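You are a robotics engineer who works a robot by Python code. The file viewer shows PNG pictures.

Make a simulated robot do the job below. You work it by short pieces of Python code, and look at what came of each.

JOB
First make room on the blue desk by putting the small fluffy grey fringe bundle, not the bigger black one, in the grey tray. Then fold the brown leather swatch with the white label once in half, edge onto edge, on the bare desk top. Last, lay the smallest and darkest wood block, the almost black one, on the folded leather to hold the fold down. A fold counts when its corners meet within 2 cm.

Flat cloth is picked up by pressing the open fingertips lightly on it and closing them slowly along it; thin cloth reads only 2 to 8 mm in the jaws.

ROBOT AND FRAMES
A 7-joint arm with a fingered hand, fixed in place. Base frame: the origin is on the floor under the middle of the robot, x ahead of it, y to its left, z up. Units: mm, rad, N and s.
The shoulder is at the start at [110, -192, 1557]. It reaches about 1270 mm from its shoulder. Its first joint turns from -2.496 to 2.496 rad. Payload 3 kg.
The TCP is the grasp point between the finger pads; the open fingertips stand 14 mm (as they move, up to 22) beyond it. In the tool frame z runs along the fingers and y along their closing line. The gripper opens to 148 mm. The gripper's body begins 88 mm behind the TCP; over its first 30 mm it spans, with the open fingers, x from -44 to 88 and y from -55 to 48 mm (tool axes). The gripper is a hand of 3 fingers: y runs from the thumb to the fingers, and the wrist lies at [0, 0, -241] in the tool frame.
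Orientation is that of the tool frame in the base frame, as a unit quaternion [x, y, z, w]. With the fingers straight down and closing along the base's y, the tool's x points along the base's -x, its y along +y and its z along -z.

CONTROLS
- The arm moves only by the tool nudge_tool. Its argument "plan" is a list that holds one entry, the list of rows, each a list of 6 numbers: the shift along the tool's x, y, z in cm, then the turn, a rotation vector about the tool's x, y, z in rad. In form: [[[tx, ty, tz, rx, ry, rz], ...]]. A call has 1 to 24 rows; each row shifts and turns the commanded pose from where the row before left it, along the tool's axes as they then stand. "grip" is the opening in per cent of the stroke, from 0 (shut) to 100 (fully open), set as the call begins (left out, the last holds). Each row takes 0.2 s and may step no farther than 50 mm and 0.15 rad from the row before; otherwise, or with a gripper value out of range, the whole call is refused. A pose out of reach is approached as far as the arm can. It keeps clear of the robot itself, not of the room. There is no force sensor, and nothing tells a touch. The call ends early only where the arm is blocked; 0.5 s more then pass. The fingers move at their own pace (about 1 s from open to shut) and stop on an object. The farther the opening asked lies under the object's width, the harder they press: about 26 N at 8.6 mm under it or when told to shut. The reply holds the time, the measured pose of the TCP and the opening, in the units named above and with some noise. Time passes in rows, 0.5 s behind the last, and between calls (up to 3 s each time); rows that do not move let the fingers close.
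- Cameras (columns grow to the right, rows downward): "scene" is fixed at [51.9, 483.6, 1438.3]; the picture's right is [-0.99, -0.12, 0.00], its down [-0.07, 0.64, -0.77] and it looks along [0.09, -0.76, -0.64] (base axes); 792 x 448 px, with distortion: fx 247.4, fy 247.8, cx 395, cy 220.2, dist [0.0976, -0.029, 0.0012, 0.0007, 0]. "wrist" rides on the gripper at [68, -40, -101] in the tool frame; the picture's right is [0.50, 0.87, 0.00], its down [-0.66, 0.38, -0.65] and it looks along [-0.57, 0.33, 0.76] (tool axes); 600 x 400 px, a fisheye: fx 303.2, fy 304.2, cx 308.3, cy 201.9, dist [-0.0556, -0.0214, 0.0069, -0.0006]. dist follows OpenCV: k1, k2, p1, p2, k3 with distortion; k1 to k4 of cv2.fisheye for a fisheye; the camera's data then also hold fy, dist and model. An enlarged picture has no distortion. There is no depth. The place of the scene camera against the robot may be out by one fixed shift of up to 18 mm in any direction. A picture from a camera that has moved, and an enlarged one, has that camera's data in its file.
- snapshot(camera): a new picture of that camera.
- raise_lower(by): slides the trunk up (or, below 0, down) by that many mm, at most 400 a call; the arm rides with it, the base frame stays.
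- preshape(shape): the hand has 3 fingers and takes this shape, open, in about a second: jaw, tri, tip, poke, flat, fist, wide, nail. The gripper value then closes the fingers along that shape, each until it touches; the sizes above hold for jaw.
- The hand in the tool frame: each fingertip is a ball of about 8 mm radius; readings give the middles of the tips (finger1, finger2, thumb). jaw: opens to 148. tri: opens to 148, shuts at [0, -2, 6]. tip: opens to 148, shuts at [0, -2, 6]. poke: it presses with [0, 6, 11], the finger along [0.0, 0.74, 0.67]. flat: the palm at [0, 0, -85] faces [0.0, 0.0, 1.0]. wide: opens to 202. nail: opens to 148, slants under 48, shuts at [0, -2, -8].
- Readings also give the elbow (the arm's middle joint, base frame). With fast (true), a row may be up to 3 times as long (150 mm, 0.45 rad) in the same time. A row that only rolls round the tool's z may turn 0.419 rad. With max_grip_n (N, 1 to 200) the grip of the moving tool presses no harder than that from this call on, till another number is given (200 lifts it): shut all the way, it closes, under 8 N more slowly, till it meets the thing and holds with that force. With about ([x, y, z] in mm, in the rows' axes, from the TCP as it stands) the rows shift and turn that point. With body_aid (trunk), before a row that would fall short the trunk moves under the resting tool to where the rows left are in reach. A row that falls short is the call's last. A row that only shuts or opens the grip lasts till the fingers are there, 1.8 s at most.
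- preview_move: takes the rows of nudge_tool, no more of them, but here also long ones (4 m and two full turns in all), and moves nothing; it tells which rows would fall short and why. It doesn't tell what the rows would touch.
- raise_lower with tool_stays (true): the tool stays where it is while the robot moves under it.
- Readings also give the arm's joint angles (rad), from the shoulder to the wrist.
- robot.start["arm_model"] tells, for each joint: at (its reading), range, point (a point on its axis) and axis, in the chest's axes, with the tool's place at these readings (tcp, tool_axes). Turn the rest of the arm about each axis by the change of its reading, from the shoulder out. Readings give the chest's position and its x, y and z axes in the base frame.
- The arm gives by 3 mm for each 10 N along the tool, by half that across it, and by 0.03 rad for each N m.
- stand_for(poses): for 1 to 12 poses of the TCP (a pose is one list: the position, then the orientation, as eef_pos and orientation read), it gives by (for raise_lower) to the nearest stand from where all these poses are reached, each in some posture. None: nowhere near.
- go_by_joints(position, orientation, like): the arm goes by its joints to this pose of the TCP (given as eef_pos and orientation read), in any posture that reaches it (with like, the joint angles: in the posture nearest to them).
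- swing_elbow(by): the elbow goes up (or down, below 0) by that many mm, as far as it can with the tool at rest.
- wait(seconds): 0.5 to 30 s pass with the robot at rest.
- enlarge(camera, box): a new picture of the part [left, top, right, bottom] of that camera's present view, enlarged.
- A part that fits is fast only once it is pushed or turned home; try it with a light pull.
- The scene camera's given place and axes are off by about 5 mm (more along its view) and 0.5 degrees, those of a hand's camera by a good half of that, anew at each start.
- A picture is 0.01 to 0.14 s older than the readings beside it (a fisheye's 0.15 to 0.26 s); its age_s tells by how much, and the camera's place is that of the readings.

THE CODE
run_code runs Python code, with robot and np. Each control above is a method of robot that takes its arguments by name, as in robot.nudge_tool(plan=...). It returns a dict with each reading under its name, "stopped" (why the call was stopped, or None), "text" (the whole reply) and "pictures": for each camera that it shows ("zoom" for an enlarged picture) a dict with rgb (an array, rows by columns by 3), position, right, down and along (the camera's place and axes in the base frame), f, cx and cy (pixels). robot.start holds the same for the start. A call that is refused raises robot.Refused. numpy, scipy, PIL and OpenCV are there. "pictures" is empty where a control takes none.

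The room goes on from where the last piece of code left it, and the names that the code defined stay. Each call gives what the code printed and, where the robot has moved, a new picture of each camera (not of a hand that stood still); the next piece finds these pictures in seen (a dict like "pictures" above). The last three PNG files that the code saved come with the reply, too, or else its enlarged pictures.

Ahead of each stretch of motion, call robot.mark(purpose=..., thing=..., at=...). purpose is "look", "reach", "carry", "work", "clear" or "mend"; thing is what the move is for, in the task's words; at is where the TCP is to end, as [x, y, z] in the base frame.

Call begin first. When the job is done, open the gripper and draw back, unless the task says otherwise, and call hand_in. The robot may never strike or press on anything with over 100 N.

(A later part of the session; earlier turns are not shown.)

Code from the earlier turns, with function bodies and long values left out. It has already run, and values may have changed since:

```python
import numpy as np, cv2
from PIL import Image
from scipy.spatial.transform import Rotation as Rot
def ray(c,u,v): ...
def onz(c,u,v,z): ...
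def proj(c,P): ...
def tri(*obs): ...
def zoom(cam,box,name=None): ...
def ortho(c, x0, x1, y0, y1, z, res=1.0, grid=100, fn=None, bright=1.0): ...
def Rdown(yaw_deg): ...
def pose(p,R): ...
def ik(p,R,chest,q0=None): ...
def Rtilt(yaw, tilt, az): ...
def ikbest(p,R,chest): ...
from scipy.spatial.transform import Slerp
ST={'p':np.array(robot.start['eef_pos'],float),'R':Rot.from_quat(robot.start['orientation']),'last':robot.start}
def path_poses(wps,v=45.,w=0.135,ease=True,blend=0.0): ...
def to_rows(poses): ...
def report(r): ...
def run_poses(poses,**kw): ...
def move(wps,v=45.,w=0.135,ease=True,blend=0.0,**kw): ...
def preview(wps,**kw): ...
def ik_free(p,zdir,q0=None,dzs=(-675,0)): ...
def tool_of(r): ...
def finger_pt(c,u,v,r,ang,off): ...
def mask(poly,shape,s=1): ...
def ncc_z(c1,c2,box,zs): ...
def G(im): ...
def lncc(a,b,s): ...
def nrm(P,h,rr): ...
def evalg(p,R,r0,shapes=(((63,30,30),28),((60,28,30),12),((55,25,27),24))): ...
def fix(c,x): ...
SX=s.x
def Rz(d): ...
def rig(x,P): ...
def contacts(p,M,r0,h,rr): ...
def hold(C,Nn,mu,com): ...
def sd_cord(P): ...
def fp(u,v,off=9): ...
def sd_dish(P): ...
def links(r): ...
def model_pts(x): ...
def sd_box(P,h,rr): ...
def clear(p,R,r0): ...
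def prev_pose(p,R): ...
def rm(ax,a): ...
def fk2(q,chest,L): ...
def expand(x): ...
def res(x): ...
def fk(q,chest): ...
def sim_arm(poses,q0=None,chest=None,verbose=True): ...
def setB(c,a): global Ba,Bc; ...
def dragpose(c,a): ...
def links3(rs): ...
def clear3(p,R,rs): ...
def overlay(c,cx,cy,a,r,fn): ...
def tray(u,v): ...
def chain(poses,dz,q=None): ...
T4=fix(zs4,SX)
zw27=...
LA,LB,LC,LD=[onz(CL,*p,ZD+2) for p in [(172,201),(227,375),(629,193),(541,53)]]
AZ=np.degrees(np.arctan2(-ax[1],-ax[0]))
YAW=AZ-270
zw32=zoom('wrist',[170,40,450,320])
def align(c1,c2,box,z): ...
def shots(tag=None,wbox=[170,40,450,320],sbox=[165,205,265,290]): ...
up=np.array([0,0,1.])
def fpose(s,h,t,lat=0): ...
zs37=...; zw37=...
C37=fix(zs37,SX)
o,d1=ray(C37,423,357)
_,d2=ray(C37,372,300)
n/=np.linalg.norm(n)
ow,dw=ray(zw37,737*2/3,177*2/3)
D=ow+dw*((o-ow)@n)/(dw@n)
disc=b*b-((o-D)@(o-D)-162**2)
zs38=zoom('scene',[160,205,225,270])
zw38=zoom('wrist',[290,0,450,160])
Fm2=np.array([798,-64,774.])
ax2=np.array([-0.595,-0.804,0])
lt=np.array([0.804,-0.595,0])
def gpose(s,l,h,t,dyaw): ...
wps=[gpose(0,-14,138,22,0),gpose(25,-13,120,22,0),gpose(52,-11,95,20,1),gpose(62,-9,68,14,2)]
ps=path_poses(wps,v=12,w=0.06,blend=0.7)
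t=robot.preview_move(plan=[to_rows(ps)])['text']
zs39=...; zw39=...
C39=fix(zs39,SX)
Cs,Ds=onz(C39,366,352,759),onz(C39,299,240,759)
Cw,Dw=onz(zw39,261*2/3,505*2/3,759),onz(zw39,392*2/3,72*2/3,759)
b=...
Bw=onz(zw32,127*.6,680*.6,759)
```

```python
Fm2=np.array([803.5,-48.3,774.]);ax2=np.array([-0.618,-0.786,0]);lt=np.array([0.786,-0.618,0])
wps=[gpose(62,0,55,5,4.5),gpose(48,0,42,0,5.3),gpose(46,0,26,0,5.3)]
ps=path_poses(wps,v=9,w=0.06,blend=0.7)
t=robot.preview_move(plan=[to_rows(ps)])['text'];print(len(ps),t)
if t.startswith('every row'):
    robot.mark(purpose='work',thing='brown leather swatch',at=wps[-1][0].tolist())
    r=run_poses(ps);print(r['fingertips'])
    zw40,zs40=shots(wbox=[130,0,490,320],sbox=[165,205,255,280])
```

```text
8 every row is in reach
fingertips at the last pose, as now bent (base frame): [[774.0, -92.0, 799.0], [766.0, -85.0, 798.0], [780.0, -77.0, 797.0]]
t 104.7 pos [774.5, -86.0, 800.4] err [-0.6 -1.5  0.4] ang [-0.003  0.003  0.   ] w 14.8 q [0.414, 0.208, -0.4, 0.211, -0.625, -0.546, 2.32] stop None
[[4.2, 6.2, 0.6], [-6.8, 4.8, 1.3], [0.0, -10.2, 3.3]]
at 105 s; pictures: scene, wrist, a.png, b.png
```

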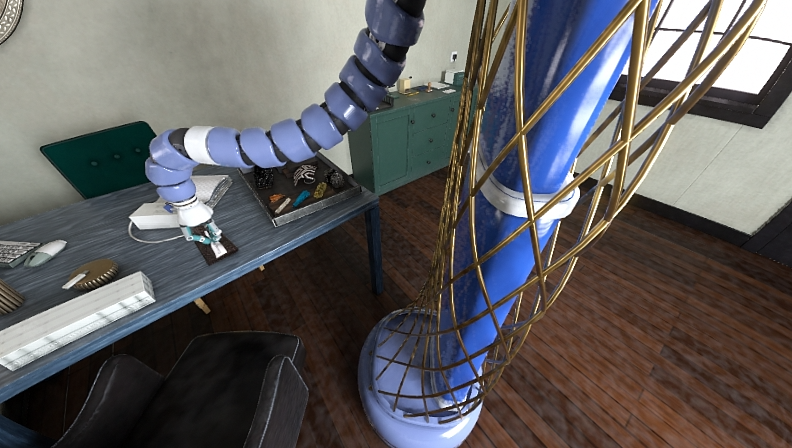

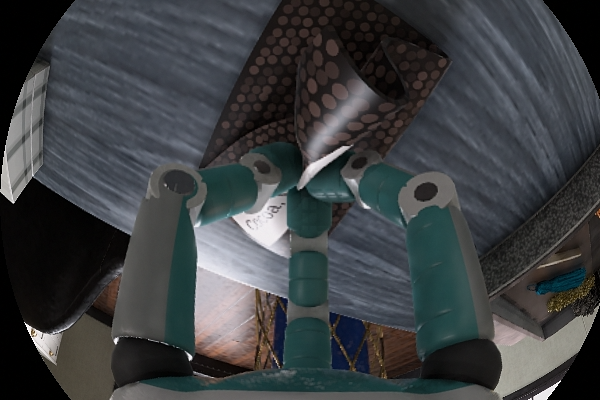

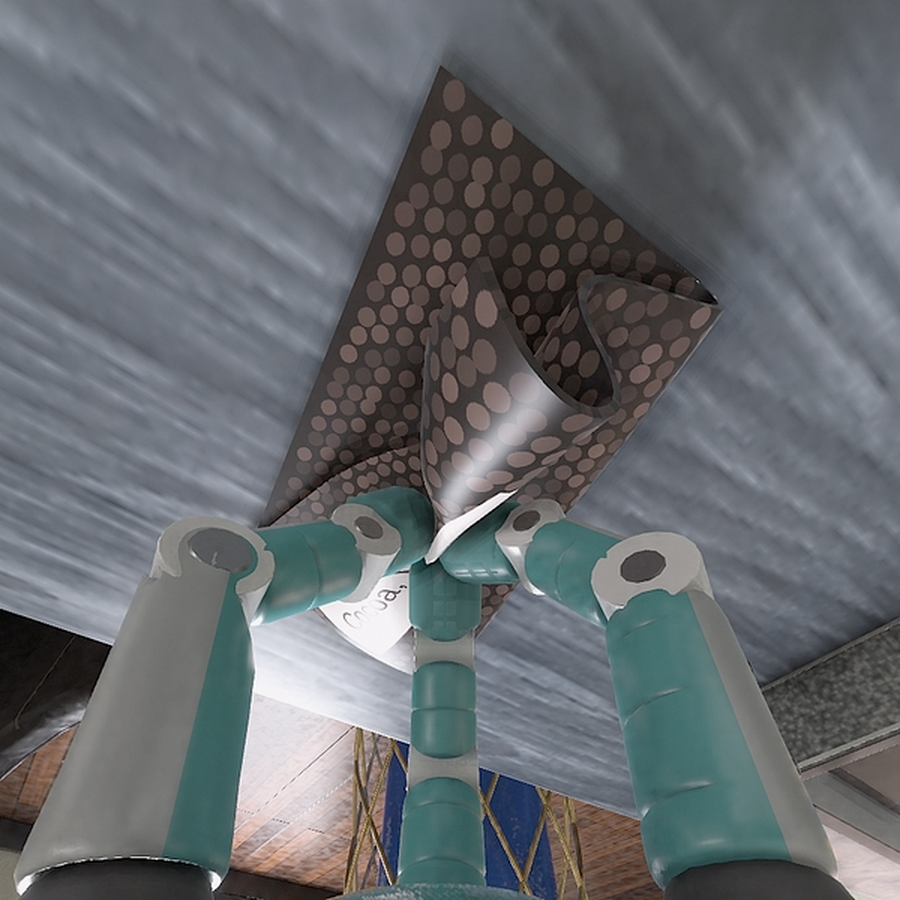

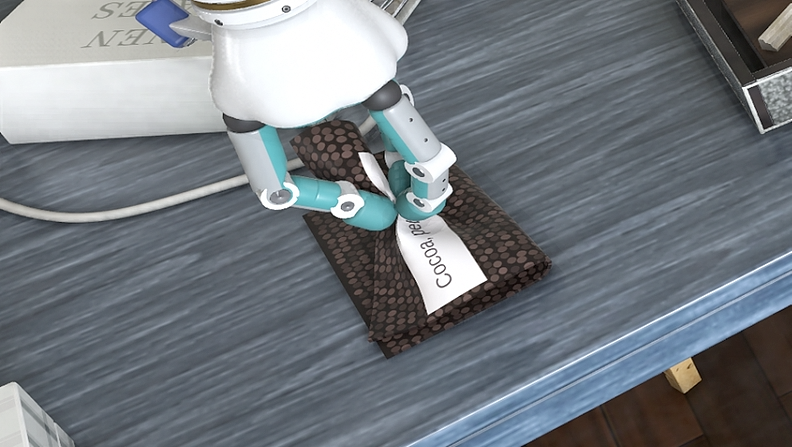

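```python
C40=fix(zs40,SX)
print(onz(C40,386,358,759),onz(C40,304,216,759),onz(zw40,442*2/3,66*2/3,759))
pf,Rf=gpose(45,0,4.5,0,5.3)
robot.mark(purpose='work',thing='brown leather swatch',at=pf.tolist())
r=move([(pf,Rf)],v=7);print(r['fingertips'])
Wa=robot.snapshot(camera='wrist')['pictures']['wrist']
r=run_poses([(pf,Rf)],grip=18);print(r['fingertips'])
zw41,zs41=shots(wbox=[130,0,490,320],sbox=[165,205,255,280])
```

```text
[737.427   2.765 759.   ] [864.761 -97.704 759.   ] [865.505 -99.703 759.   ]
t 106.2 pos [774.6, -85.0, 779.6] err [-1.1 -1.3  1.1] ang [-0.001  0.003  0.   ] w 14.8 q [0.417, 0.218, -0.384, 0.185, -0.585, -0.52, 2.36] stop None
[[4.2, 6.2, 0.6], [-6.8, 4.8, 1.3], [0.0, -10.2, 3.3]]
t 107.3 pos [774.4, -84.9, 779.5] err [-1.3 -1.2  1. ] ang [-0.001  0.003  0.   ] w 27.0 q [0.417, 0.218, -0.384, 0.185, -0.585, -0.52, 2.36] stop None
[[18.6, 11.1, 5.6], [-19.0, 11.4, 6.5], [0.5, -22.1, 6.4]]
at 107 s; pictures: scene, wrist, a.png, b.png
```

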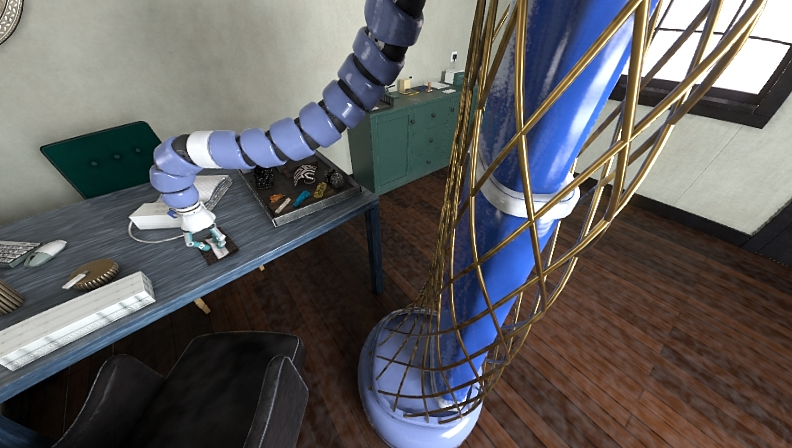

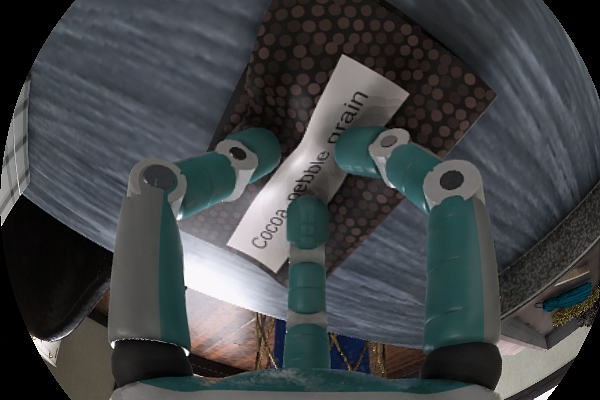

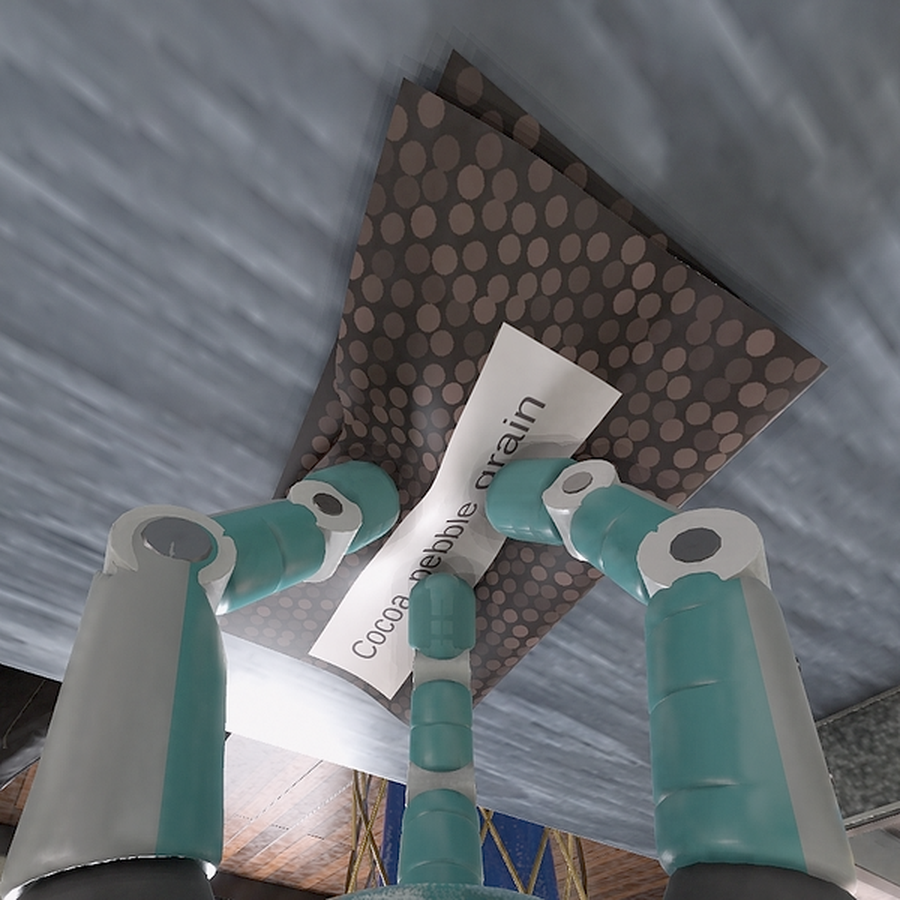

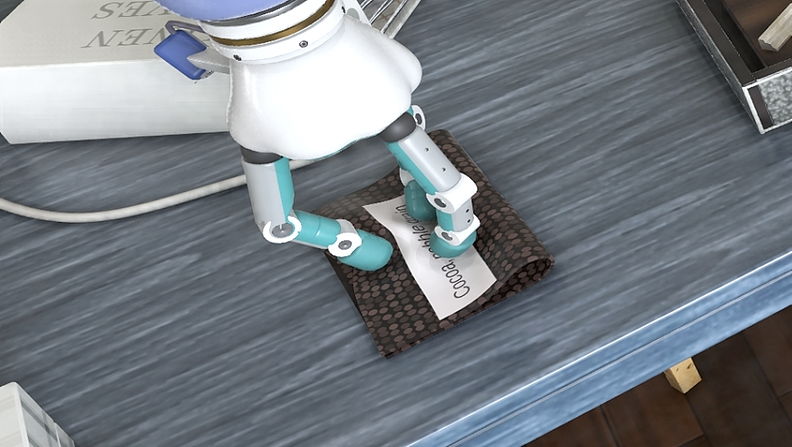

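```python
r=run_poses([(pf,Rf)],grip=30);print(r['fingertips'])
robot.mark(purpose='clear',thing='brown leather swatch',at=(pf+[0,0,45]).tolist())
r=run_poses([(pf+[0,0,h],Rf) for h in (3,8,15,24,34,42,45)])
zw42,zs42=shots(wbox=[130,0,490,320],sbox=[175,215,250,275])
```

```text
t 108.1 pos [774.3, -84.9, 779.5] err [-1.4 -1.2  1. ] ang [-0.001  0.003  0.   ] w 43.4 q [0.417, 0.218, -0.384, 0.185, -0.585, -0.52, 2.36] stop None
[[24.8, 14.1, 5.8], [-25.8, 14.8, 5.9], [-0.4, -30.4, 5.6]]
t 109.9 pos [775.4, -84.0, 824.4] err [-0.3 -0.3  0.9] ang [-0.001  0.003  0.   ] w 43.8 q [0.386, 0.204, -0.403, 0.237, -0.641, -0.571, 2.292] stop None
at 110 s; pictures: scene, wrist, a.png, b.png
```

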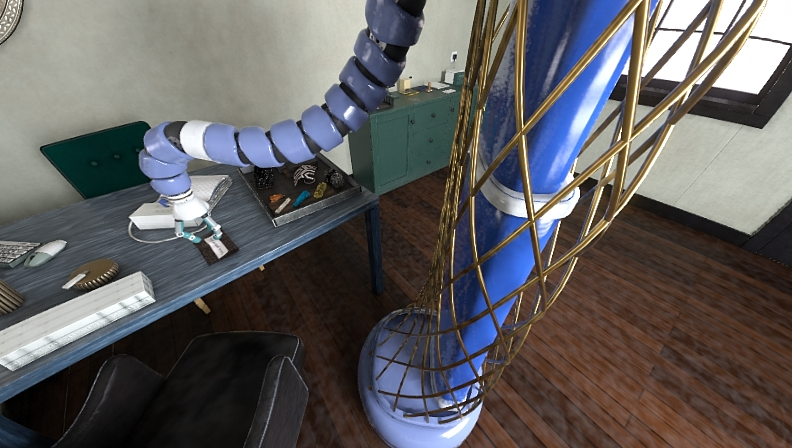

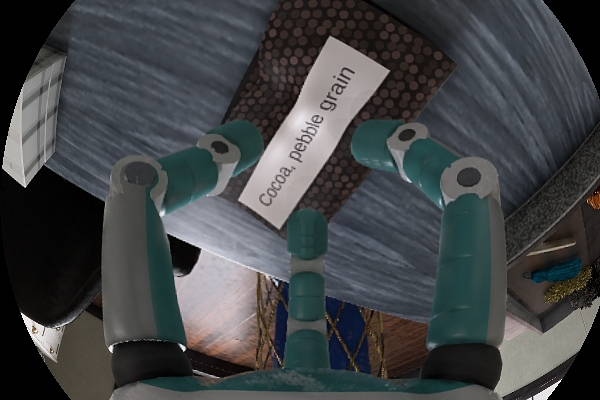

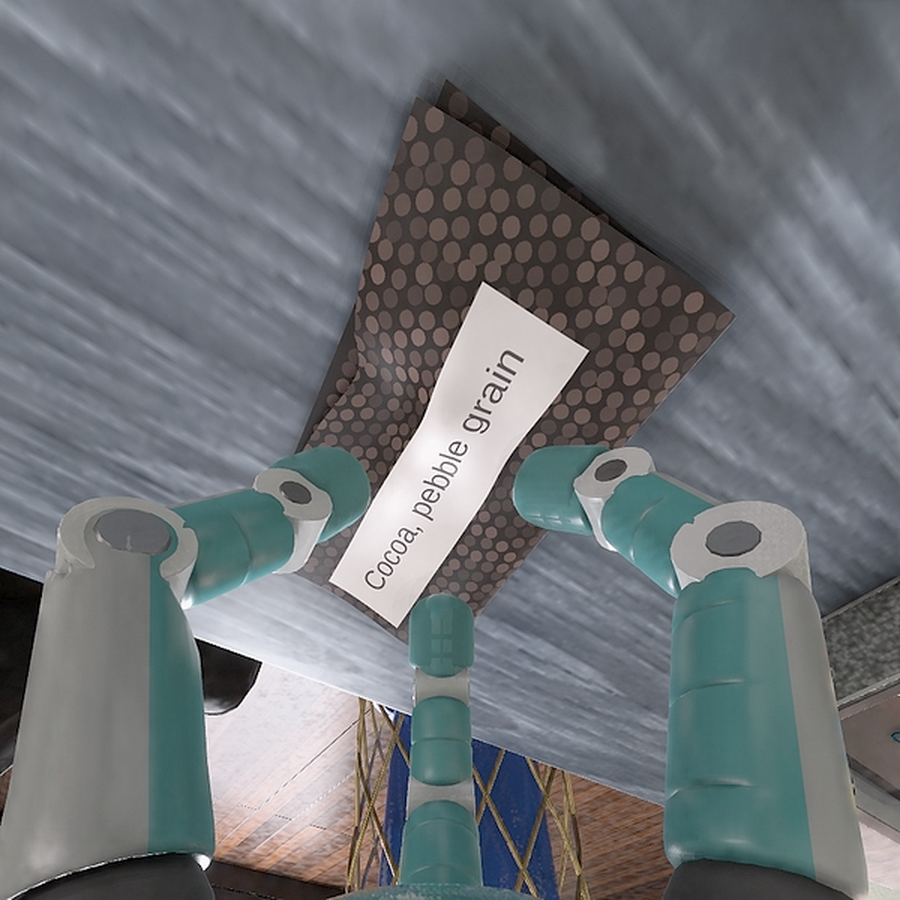

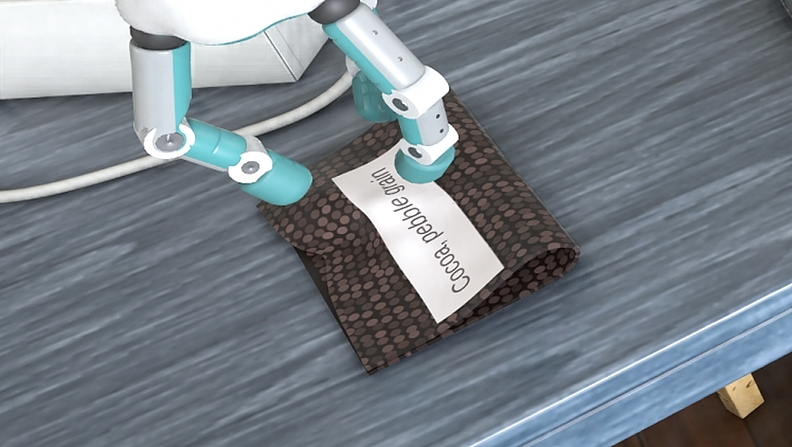

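```python
print('A,D',onz(zw42,416*2/3,96*2/3,762),onz(zw42,445*2/3,78*2/3,759))
zb=zoom('scene',[272,150,327,185]);CB=fix(zb,SX)
Image.fromarray((255*(zb['rgb']/255.)**0.6).astype(np.uint8)).resize((1188,670),Image.LANCZOS).save('a.png')
zb4=T4
top=[(281,164),(503,100),(531,124),(305,191)];bot=[(316,221),(538,152)]
for z in (795,805,815): 
    P=np.array([onz(zb4,*p,z) for p in top]);print(z,P.round().tolist(),np.linalg.norm(P[0]-P[1]).round(),np.linalg.norm(P[0]-P[3]).round(),np.linalg.norm(P[1]-P[2]).round())
def vert(c,ub,vb,zb_,ut,vt):
    B=onz(c,ub,vb,zb_);o,d=ray(c,ut,vt);t=((B-o)[:2]@d[:2])/(d[:2]@d[:2]);return B.round(),(o+t*d).round()
print('brown',vert(zb4,290,271,764,280,239),'slab',vert(zb4,233,233,764,226,208),'top',vert(zb4,316,221,785,305,191))
print('brown',[onz(zb4,*p,785).round() for p in [(248,203),(280,239),(537,165)]],'slab',[onz(zb4,*p,783).round() for p in [(177,151),(226,208),(420,80)]])
```

```text
A,D [865.892 -91.669 762.   ] [868.118 -98.928 759.   ]
795 [[766.0, -641.0, 795.0], [654.0, -745.0, 795.0], [622.0, -713.0, 795.0], [734.0, -608.0, 795.0]] 153.0 46.0 45.0
805 [[754.0, -623.0, 805.0], [644.0, -726.0, 805.0], [613.0, -694.0, 805.0], [723.0, -591.0, 805.0]] 150.0 45.0 45.0
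815 [[743.0, -605.0, 815.0], [635.0, -706.0, 815.0], [604.0, -675.0, 815.0], [712.0, -573.0, 815.0]] 148.0 44.0 44.0
brown (array([ 732., -561.,  764.]), array([ 732., -561.,  787.])) slab (array([ 790., -603.,  764.]), array([ 789., -603.,  782.])) top (array([ 721., -589.,  785.]), array([ 722., -588.,  807.]))
brown [array([ 775., -606.,  785.]), array([ 734., -564.,  785.]), array([ 606., -675.,  785.])] slab [array([ 857., -672.,  783.]), array([ 788., -602.,  783.]), array([ 736., -793.,  783.])]
at 110 s; pictures: a.png
```

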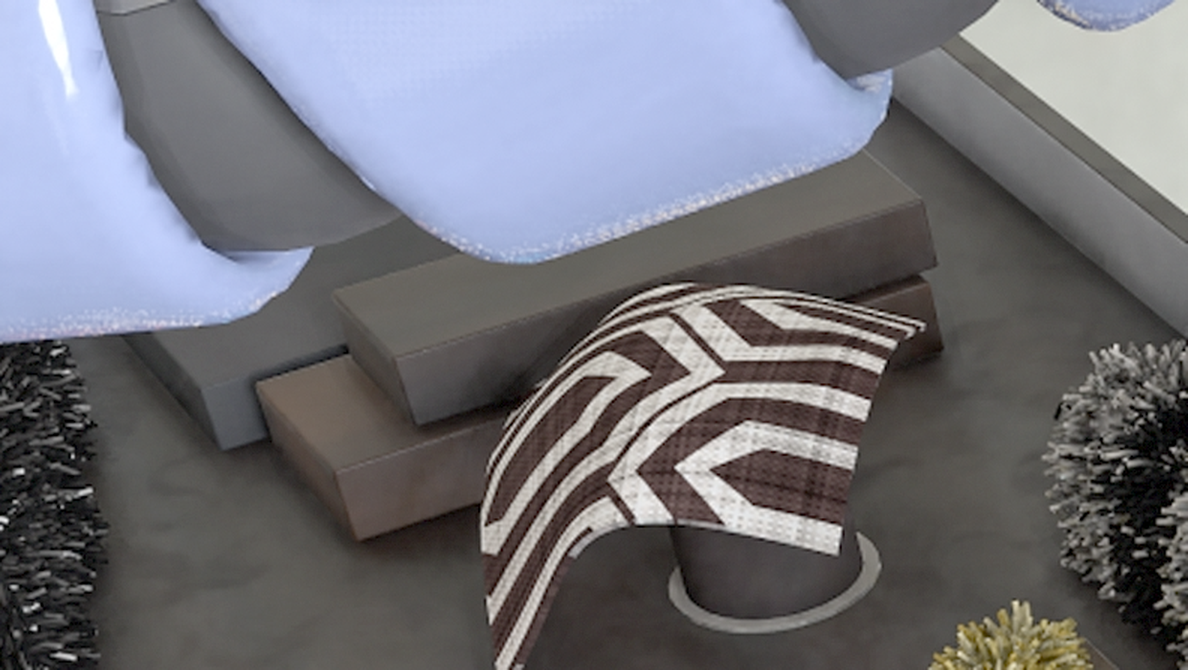

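```python
Rb=Rdown(-137);hb=np.array([686,-648,885.])
sl=Slerp([0,1],Rot.concatenate([ST['R'],Rb]))
wps=[((765,-150,870),sl(.15)),((735,-360,905),sl(.55)),((700,-570,900),sl(.92)),(hb,Rb)]
ps=path_poses(wps,v=45,blend=1.2)
t=robot.preview_move(plan=[to_rows(ps+[(np.array([681,-653,806.]),Rb)])])['text'];print(len(ps),t)
if t.startswith('every row'):
    robot.mark(purpose='reach',thing='smallest and darkest wood block',at=hb.tolist())
    r=run_poses(ps,grip=58);print(r['fingertips'],r['elbow'])
    W8=robot.snapshot(camera='wrist')['pictures']['wrist']
    zw43=zoom('wrist',[110,0,510,340])
    Image.fromarray((255*(zw43['rgb']/255.)**0.6).astype(np.uint8)).resize((1000,1000),Image.LANCZOS).save('a.png')
    ortho(zw43,560,860,-800,-480,808,res=0.35,grid=50,bright=1.7,fn='b.png')
    zs43=zoom('scene',[175,215,250,275]);Image.fromarray((255*(zs43['rgb']/255.)**0.8).astype(np.uint8)).save('c.png')
```

```text
15 every row is in reach
fingertips at the last pose, as now bent (base frame): [[708.0, -647.0, 801.0], [670.0, -682.0, 801.0], [659.0, -632.0, 801.0]]
t 113.4 pos [684.7, -649.7, 885.6] err [-1.3 -1.7  0.6] ang [ 0.006  0.007 -0.001] w 85.8 q [0.944, 0.284, -0.211, 0.237, -0.284, -0.613, 0.126] stop None
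[[43.4, 25.6, 5.5], [-44.4, 24.9, 6.1], [0.5, -50.7, 5.6]] [481.1, -481.8, 1184.4]
at 113 s; pictures: scene, wrist, a.png, b.png, c.png
```

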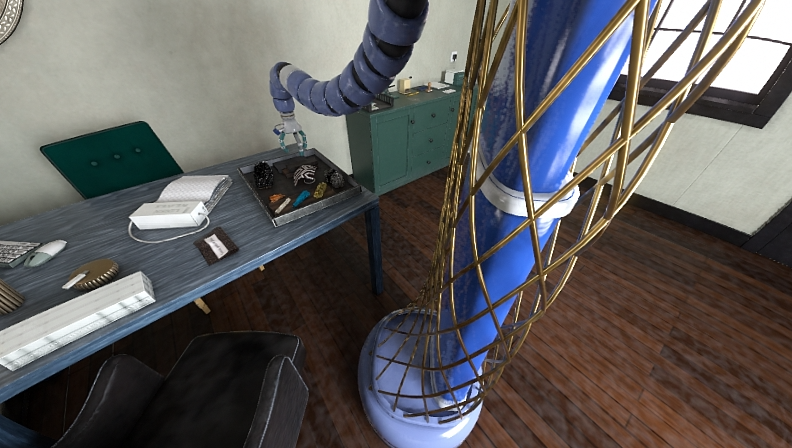

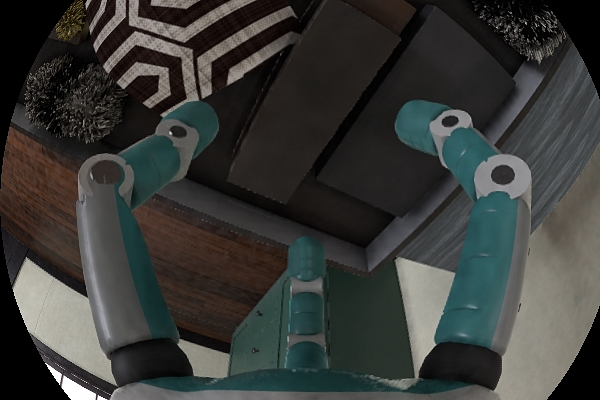

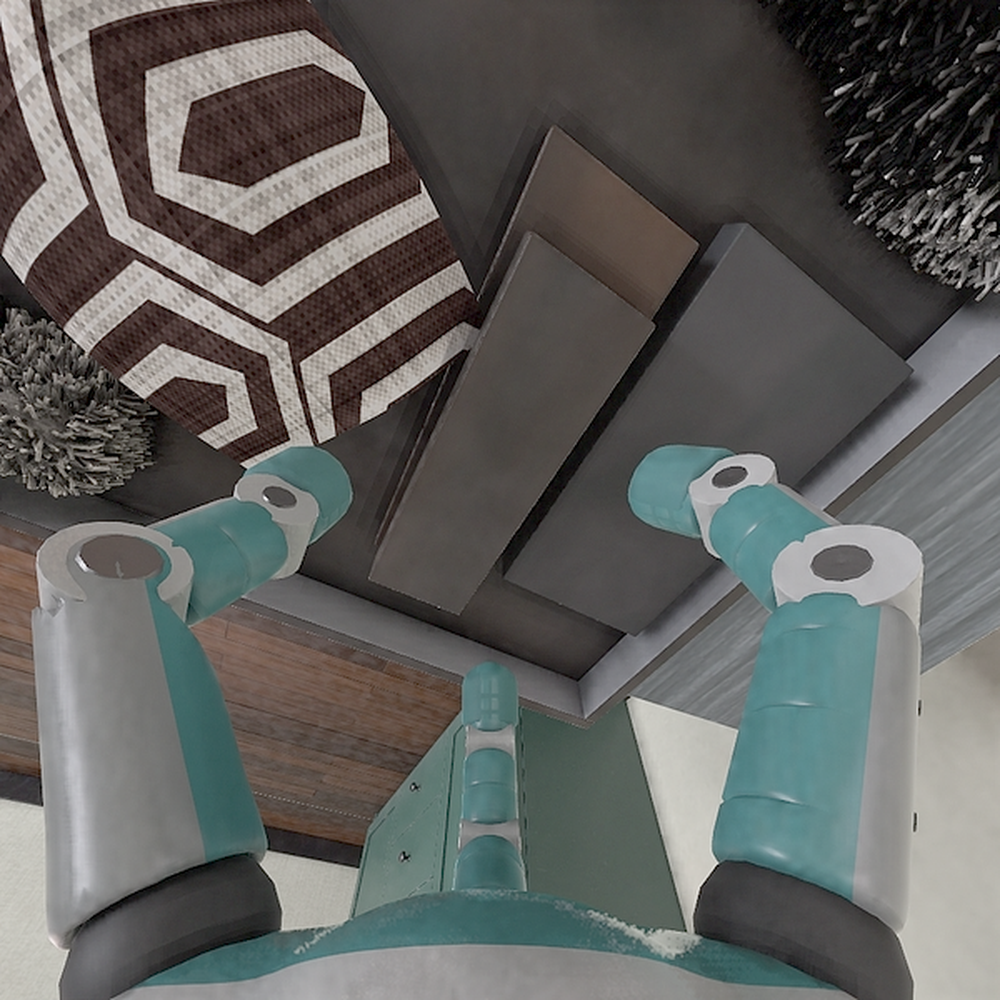

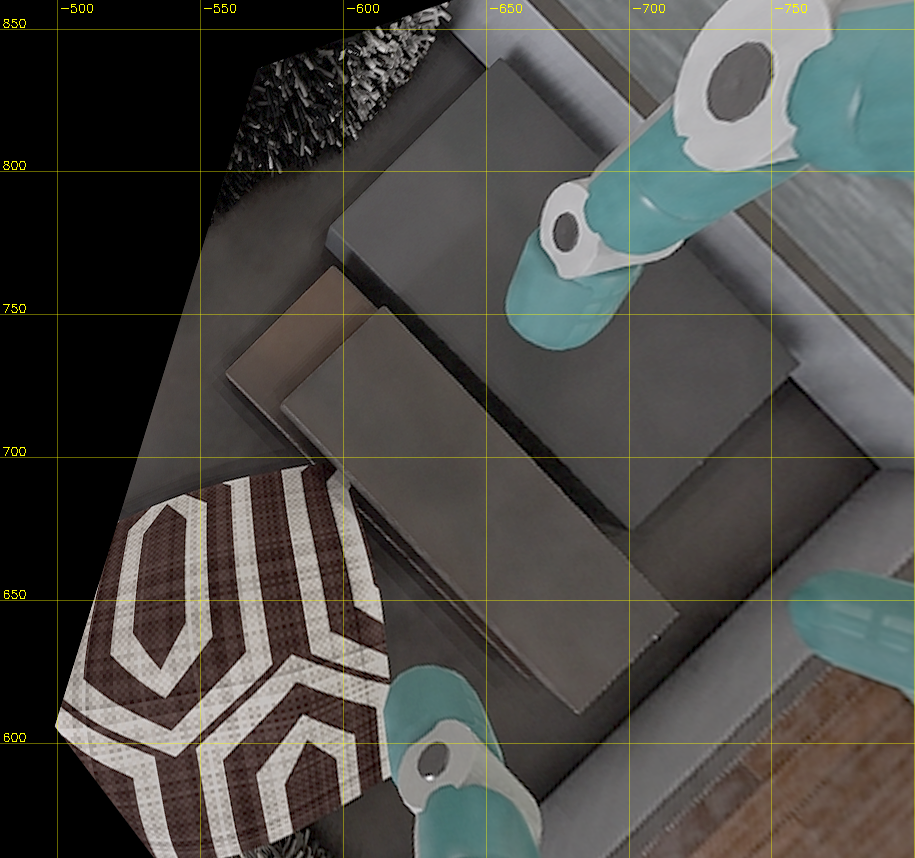

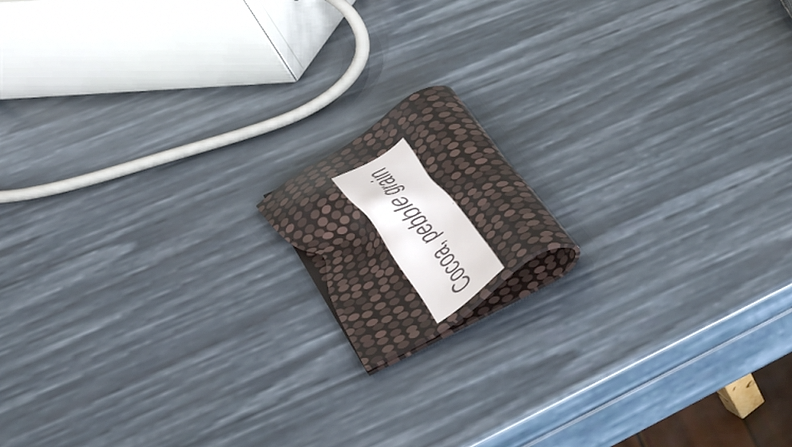

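```python
prs2=[((528,232),(305,191)),((655,324),(281,164)),((459,614),(503,100)),((370,578),(531,124))]
for a,b in prs2: print(tri((zw43,a[0]*.6,a[1]*.6),(T4,*b)))
print('slab',tri((zw43,745*.6,223*.6),(T4,226,208)),'brown',tri((zw43,555*.6,127*.6),(T4,280,239)))
box=(560,710,-650,-500)
zs=np.arange(780,870,1.5)
def G2(im): return cv2.GaussianBlur(np.sqrt(cv2.cvtColor(im,cv2.COLOR_RGB2GRAY).astype(np.float32)),(0,0),1)
Cs_=[]
for z in zs:
    a=G2(ortho(zw43,*box,z,res=0.5,grid=0));b=G2(ortho(zw27,*box,z,res=0.5,grid=0))
    f=lambda x:cv2.GaussianBlur(x,(0,0),12)
    ma,mb=f(a),f(b);Cs_.append((f(a*b)-ma*mb)/np.sqrt((f(a*a)-ma*ma+.3)*(f(b*b)-mb*mb+.3)))
Cs_=np.array(Cs_);Z=zs[Cs_.argmax(0)];Cm=Cs_.max(0)
ys=np.arange(-540,-641,-10);print('    ',' '.join('%5d'%y for y in ys))
for x in range(700,570,-10): print(x,' '.join(('%5d'%Z[int((710-x)*2),int((-500-y)*2)]) if Cm[int((710-x)*2),int((-500-y)*2)]>.7 else '    .' for y in ys))
Image.fromarray(np.hstack([ortho(c,560,720,-660,-500,815,res=0.3,grid=25,bright=1.5) for c in (zw43,zw27)])).save('a.png')
```

```text
(array([ 716.945, -578.754,  811.632]), [1.0, 1.0])
(array([ 751.04 , -614.435,  809.547]), [1.9, 1.9])
(array([ 643.574, -721.205,  805.569]), [1.8, 1.8])
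(array([ 609.988, -684.115,  808.227]), [2.0, 2.0])
slab (array([ 788.096, -598.758,  784.891]), [1.8, 1.8]) brown (array([ 731.292, -558.403,  788.509]), [1.4, 1.4])
      -540  -550  -560  -570  -580  -590  -600  -610  -620  -630  -640
700     .     .     .     .     .     .     .     .     .     .     .
690     .     .     .     .     .     .     .     .     .     .     .
680     .     .     .     .     .     .     .     .     .     .     .
670     .     .     .     .     .     .     .     .     .     .     .
660     .     .     .     .     .     .     .     .     .     .     .
650     .     .     .     .     .     .     .     .     .     .     .
640   831   829   829     .     .     .     .   823     .   825     .
630   832   831   831   831   829     .     .     .     .   825     .
620   832   831   831   829   829   829     .     .     .     .     .
610   832   831   831   829   829   828     .     .     .     .     .
600   834   835   835   834   828   828     .     .     .     .     .
590   832   834   835   834     .     .     .     .     .     .     .
580     .     .     .     .     .     .     .     .     .     .     .
at 113 s; pictures: a.png
```

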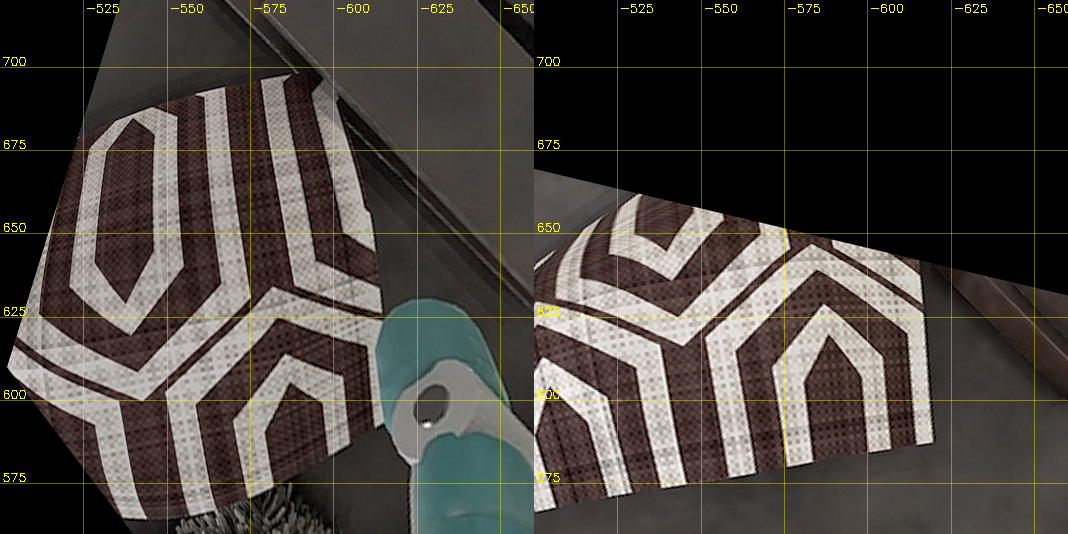

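```python
Kc=np.array([681,-648,0.]);ka=np.array([-0.719,-0.695,0]);kn=np.array([0.695,-0.719,0])
Rb=Rdown(44-180)
pk=Kc+28*ka+13*kn+[0,0,807.5]
err=np.array([-1.0,-1.3,0.6])
ps=path_poses([(pk-err+[0,0,45],Rb),(pk-err,Rb)],v=15,blend=0.6)
t=robot.preview_move(plan=[to_rows(ps)])['text'];print(len(ps),t,pk)
if t.startswith('every row'):
    robot.mark(purpose='reach',thing='smallest and darkest wood block',at=pk.tolist())
    r=run_poses(ps);print(r['fingertips'])
    zw44,zs44=shots(wbox=[110,0,510,340],sbox=[265,135,335,195])
```

```text
8 every row is in reach
fingertips at the last pose, as now bent (base frame): [[718.0, -664.0, 802.0], [655.0, -725.0, 802.0], [634.0, -639.0, 802.0]] [ 669.903 -676.807  807.5  ]
t 115.6 pos [669.8, -676.7, 807.6] err [-1.1 -1.2  0.7] ang [-0.002  0.006 -0.001] w 85.8 q [1.023, 0.316, -0.204, 0.129, -0.239, -0.501, 0.134] stop None
[[43.4, 25.6, 5.5], [-44.4, 24.9, 6.1], [0.5, -50.7, 5.6]]
at 116 s; pictures: scene, wrist, a.png, b.png
```

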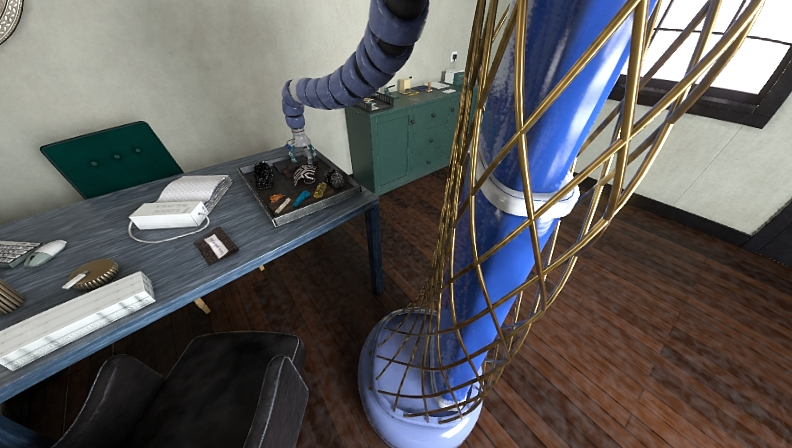

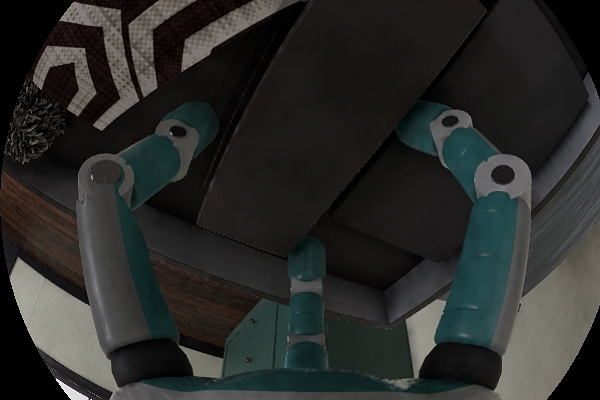

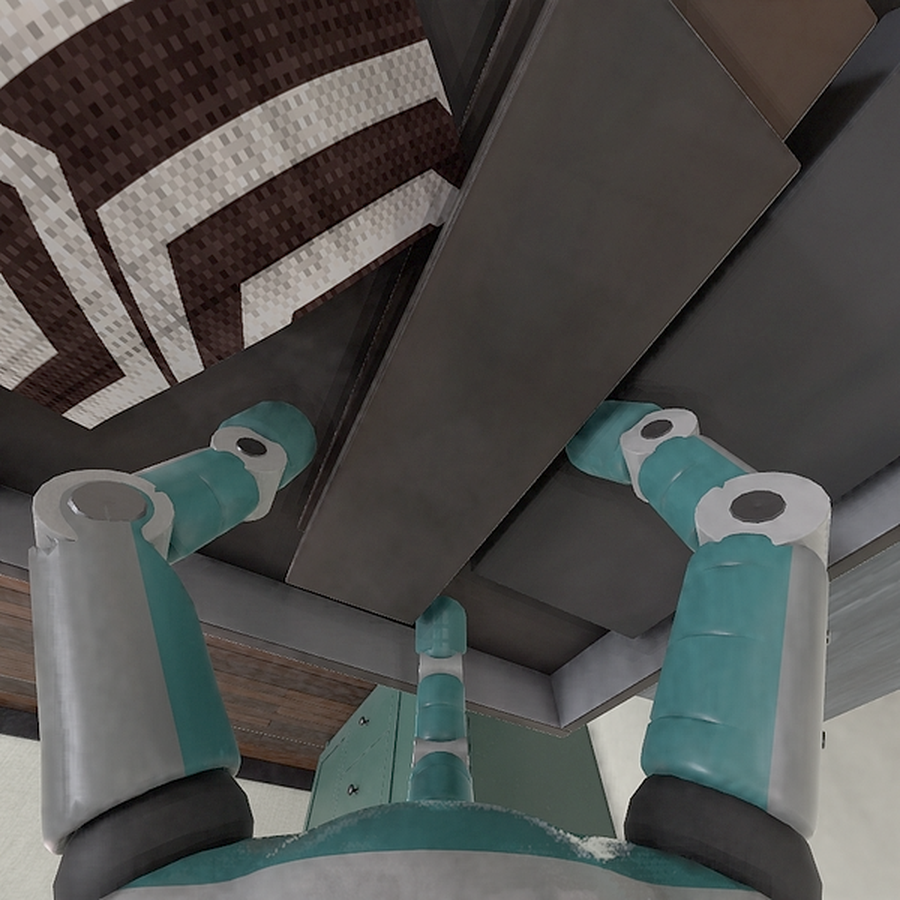

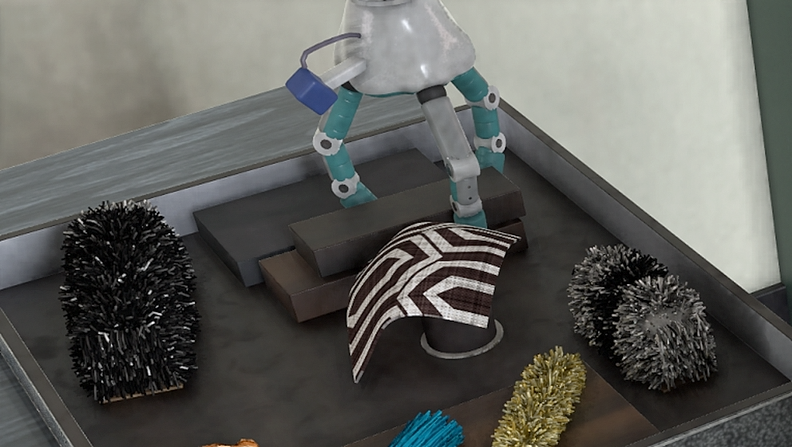

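```python
p0=ST['p'].copy()
r=run_poses([(p0,Rb)]*3,grip=39);print(r['fingertips'])
Wc=robot.snapshot(camera='wrist')['pictures']['wrist']
p1=p0+5*kn+[0,0,28]
robot.mark(purpose='carry',thing='smallest and darkest wood block',at=p1.tolist())
r=run_poses([(p0+2*kn+[0,0,3],Rb),(p0+4*kn+[0,0,10],Rb),(p0+5*kn+[0,0,20],Rb),(p1,Rb)]);print(r['fingertips'])
zw45,zs45=shots(wbox=[110,0,510,340],sbox=[265,135,335,195])
Wd=robot.snapshot(camera='wrist')['pictures']['wrist']
Image.fromarray((255*(np.hstack([Wc['rgb'],Wd['rgb']])/255.)**0.6).astype(np.uint8)).save('c.png')
```

```text
t 117.2 pos [668.6, -676.6, 807.7] err [-2.3 -1.1  0.8] ang [-0.001  0.004  0.001] w 58.8 q [1.023, 0.316, -0.204, 0.127, -0.239, -0.499, 0.136] stop None
[[23.9, 19.8, 4.6], [-23.8, 19.8, 5.4], [0.1, -41.7, 5.9]]
t 118.7 pos [672.1, -680.3, 835.6] err [-2.3 -1.2  0.7] ang [-0.002  0.006  0.001] w 60.0 q [1.019, 0.311, -0.209, 0.157, -0.251, -0.534, 0.119] stop None
[[26.7, 20.1, 4.9], [-27.3, 19.9, 5.7], [0.0, -42.4, 6.8]]
at 119 s; pictures: scene, wrist, a.png, b.png, c.png
```

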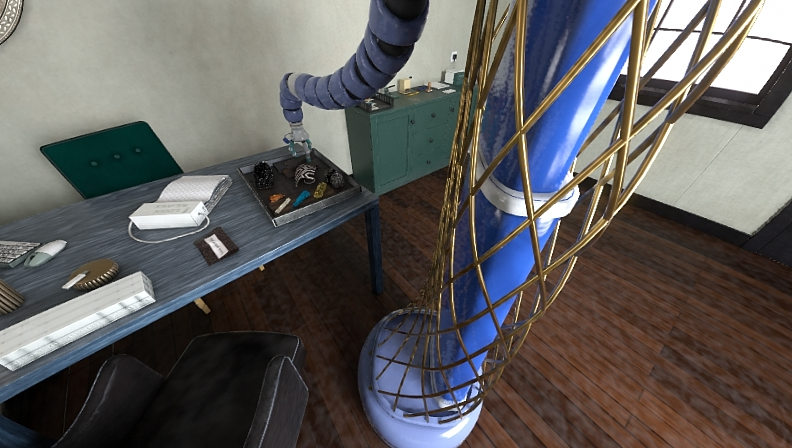

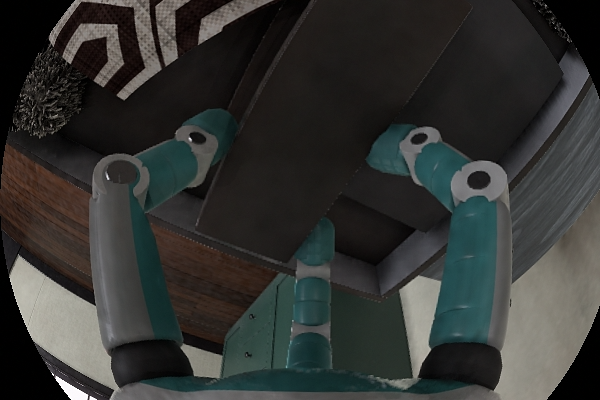

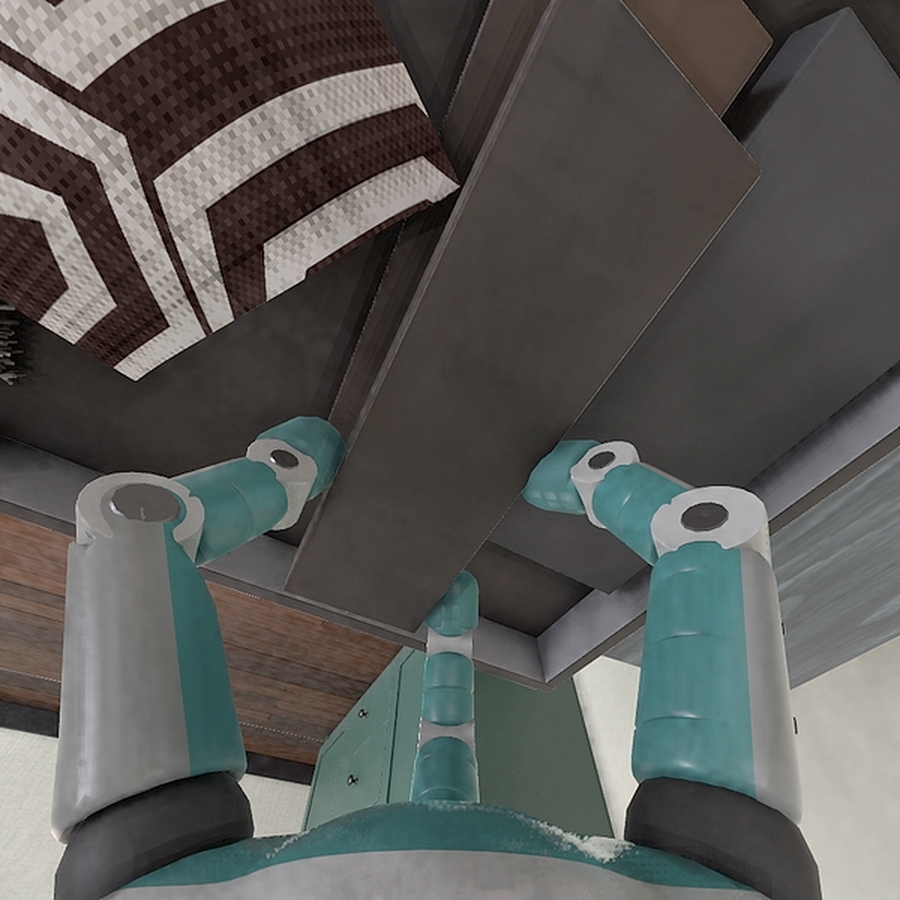

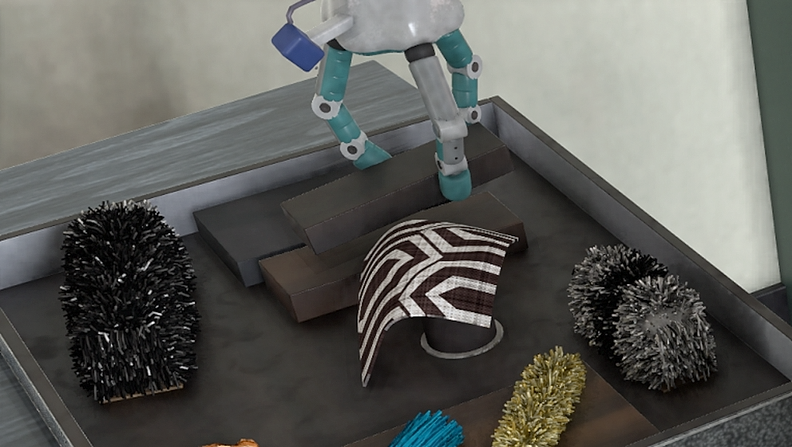

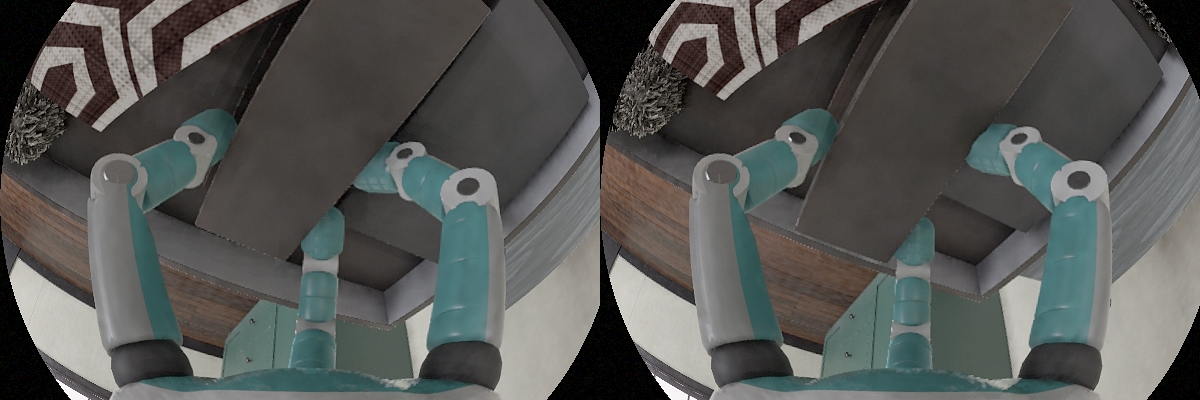

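```python
p2=p1+[2,2,50]
robot.mark(purpose='carry',thing='smallest and darkest wood block',at=p2.tolist())
r=run_poses([(p1+[0,0,h],Rb) for h in (2,6,14,28,42)]+[(p2,Rb)],grip=30);print(r['fingertips'])
zw46,zs46=shots(wbox=[110,0,510,340],sbox=[260,115,330,175])
```

```text
t 120.6 pos [674.4, -677.5, 885.9] err [-2.  -0.4  1. ] ang [-0.004  0.005  0.001] w 52.4 q [1.0, 0.297, -0.218, 0.215, -0.281, -0.597, 0.087] stop None
[[10.4, 19.2, -1.3], [-10.4, 18.5, -1.1], [-0.1, -41.2, 6.3]]
at 121 s; pictures: scene, wrist, a.png, b.png
```

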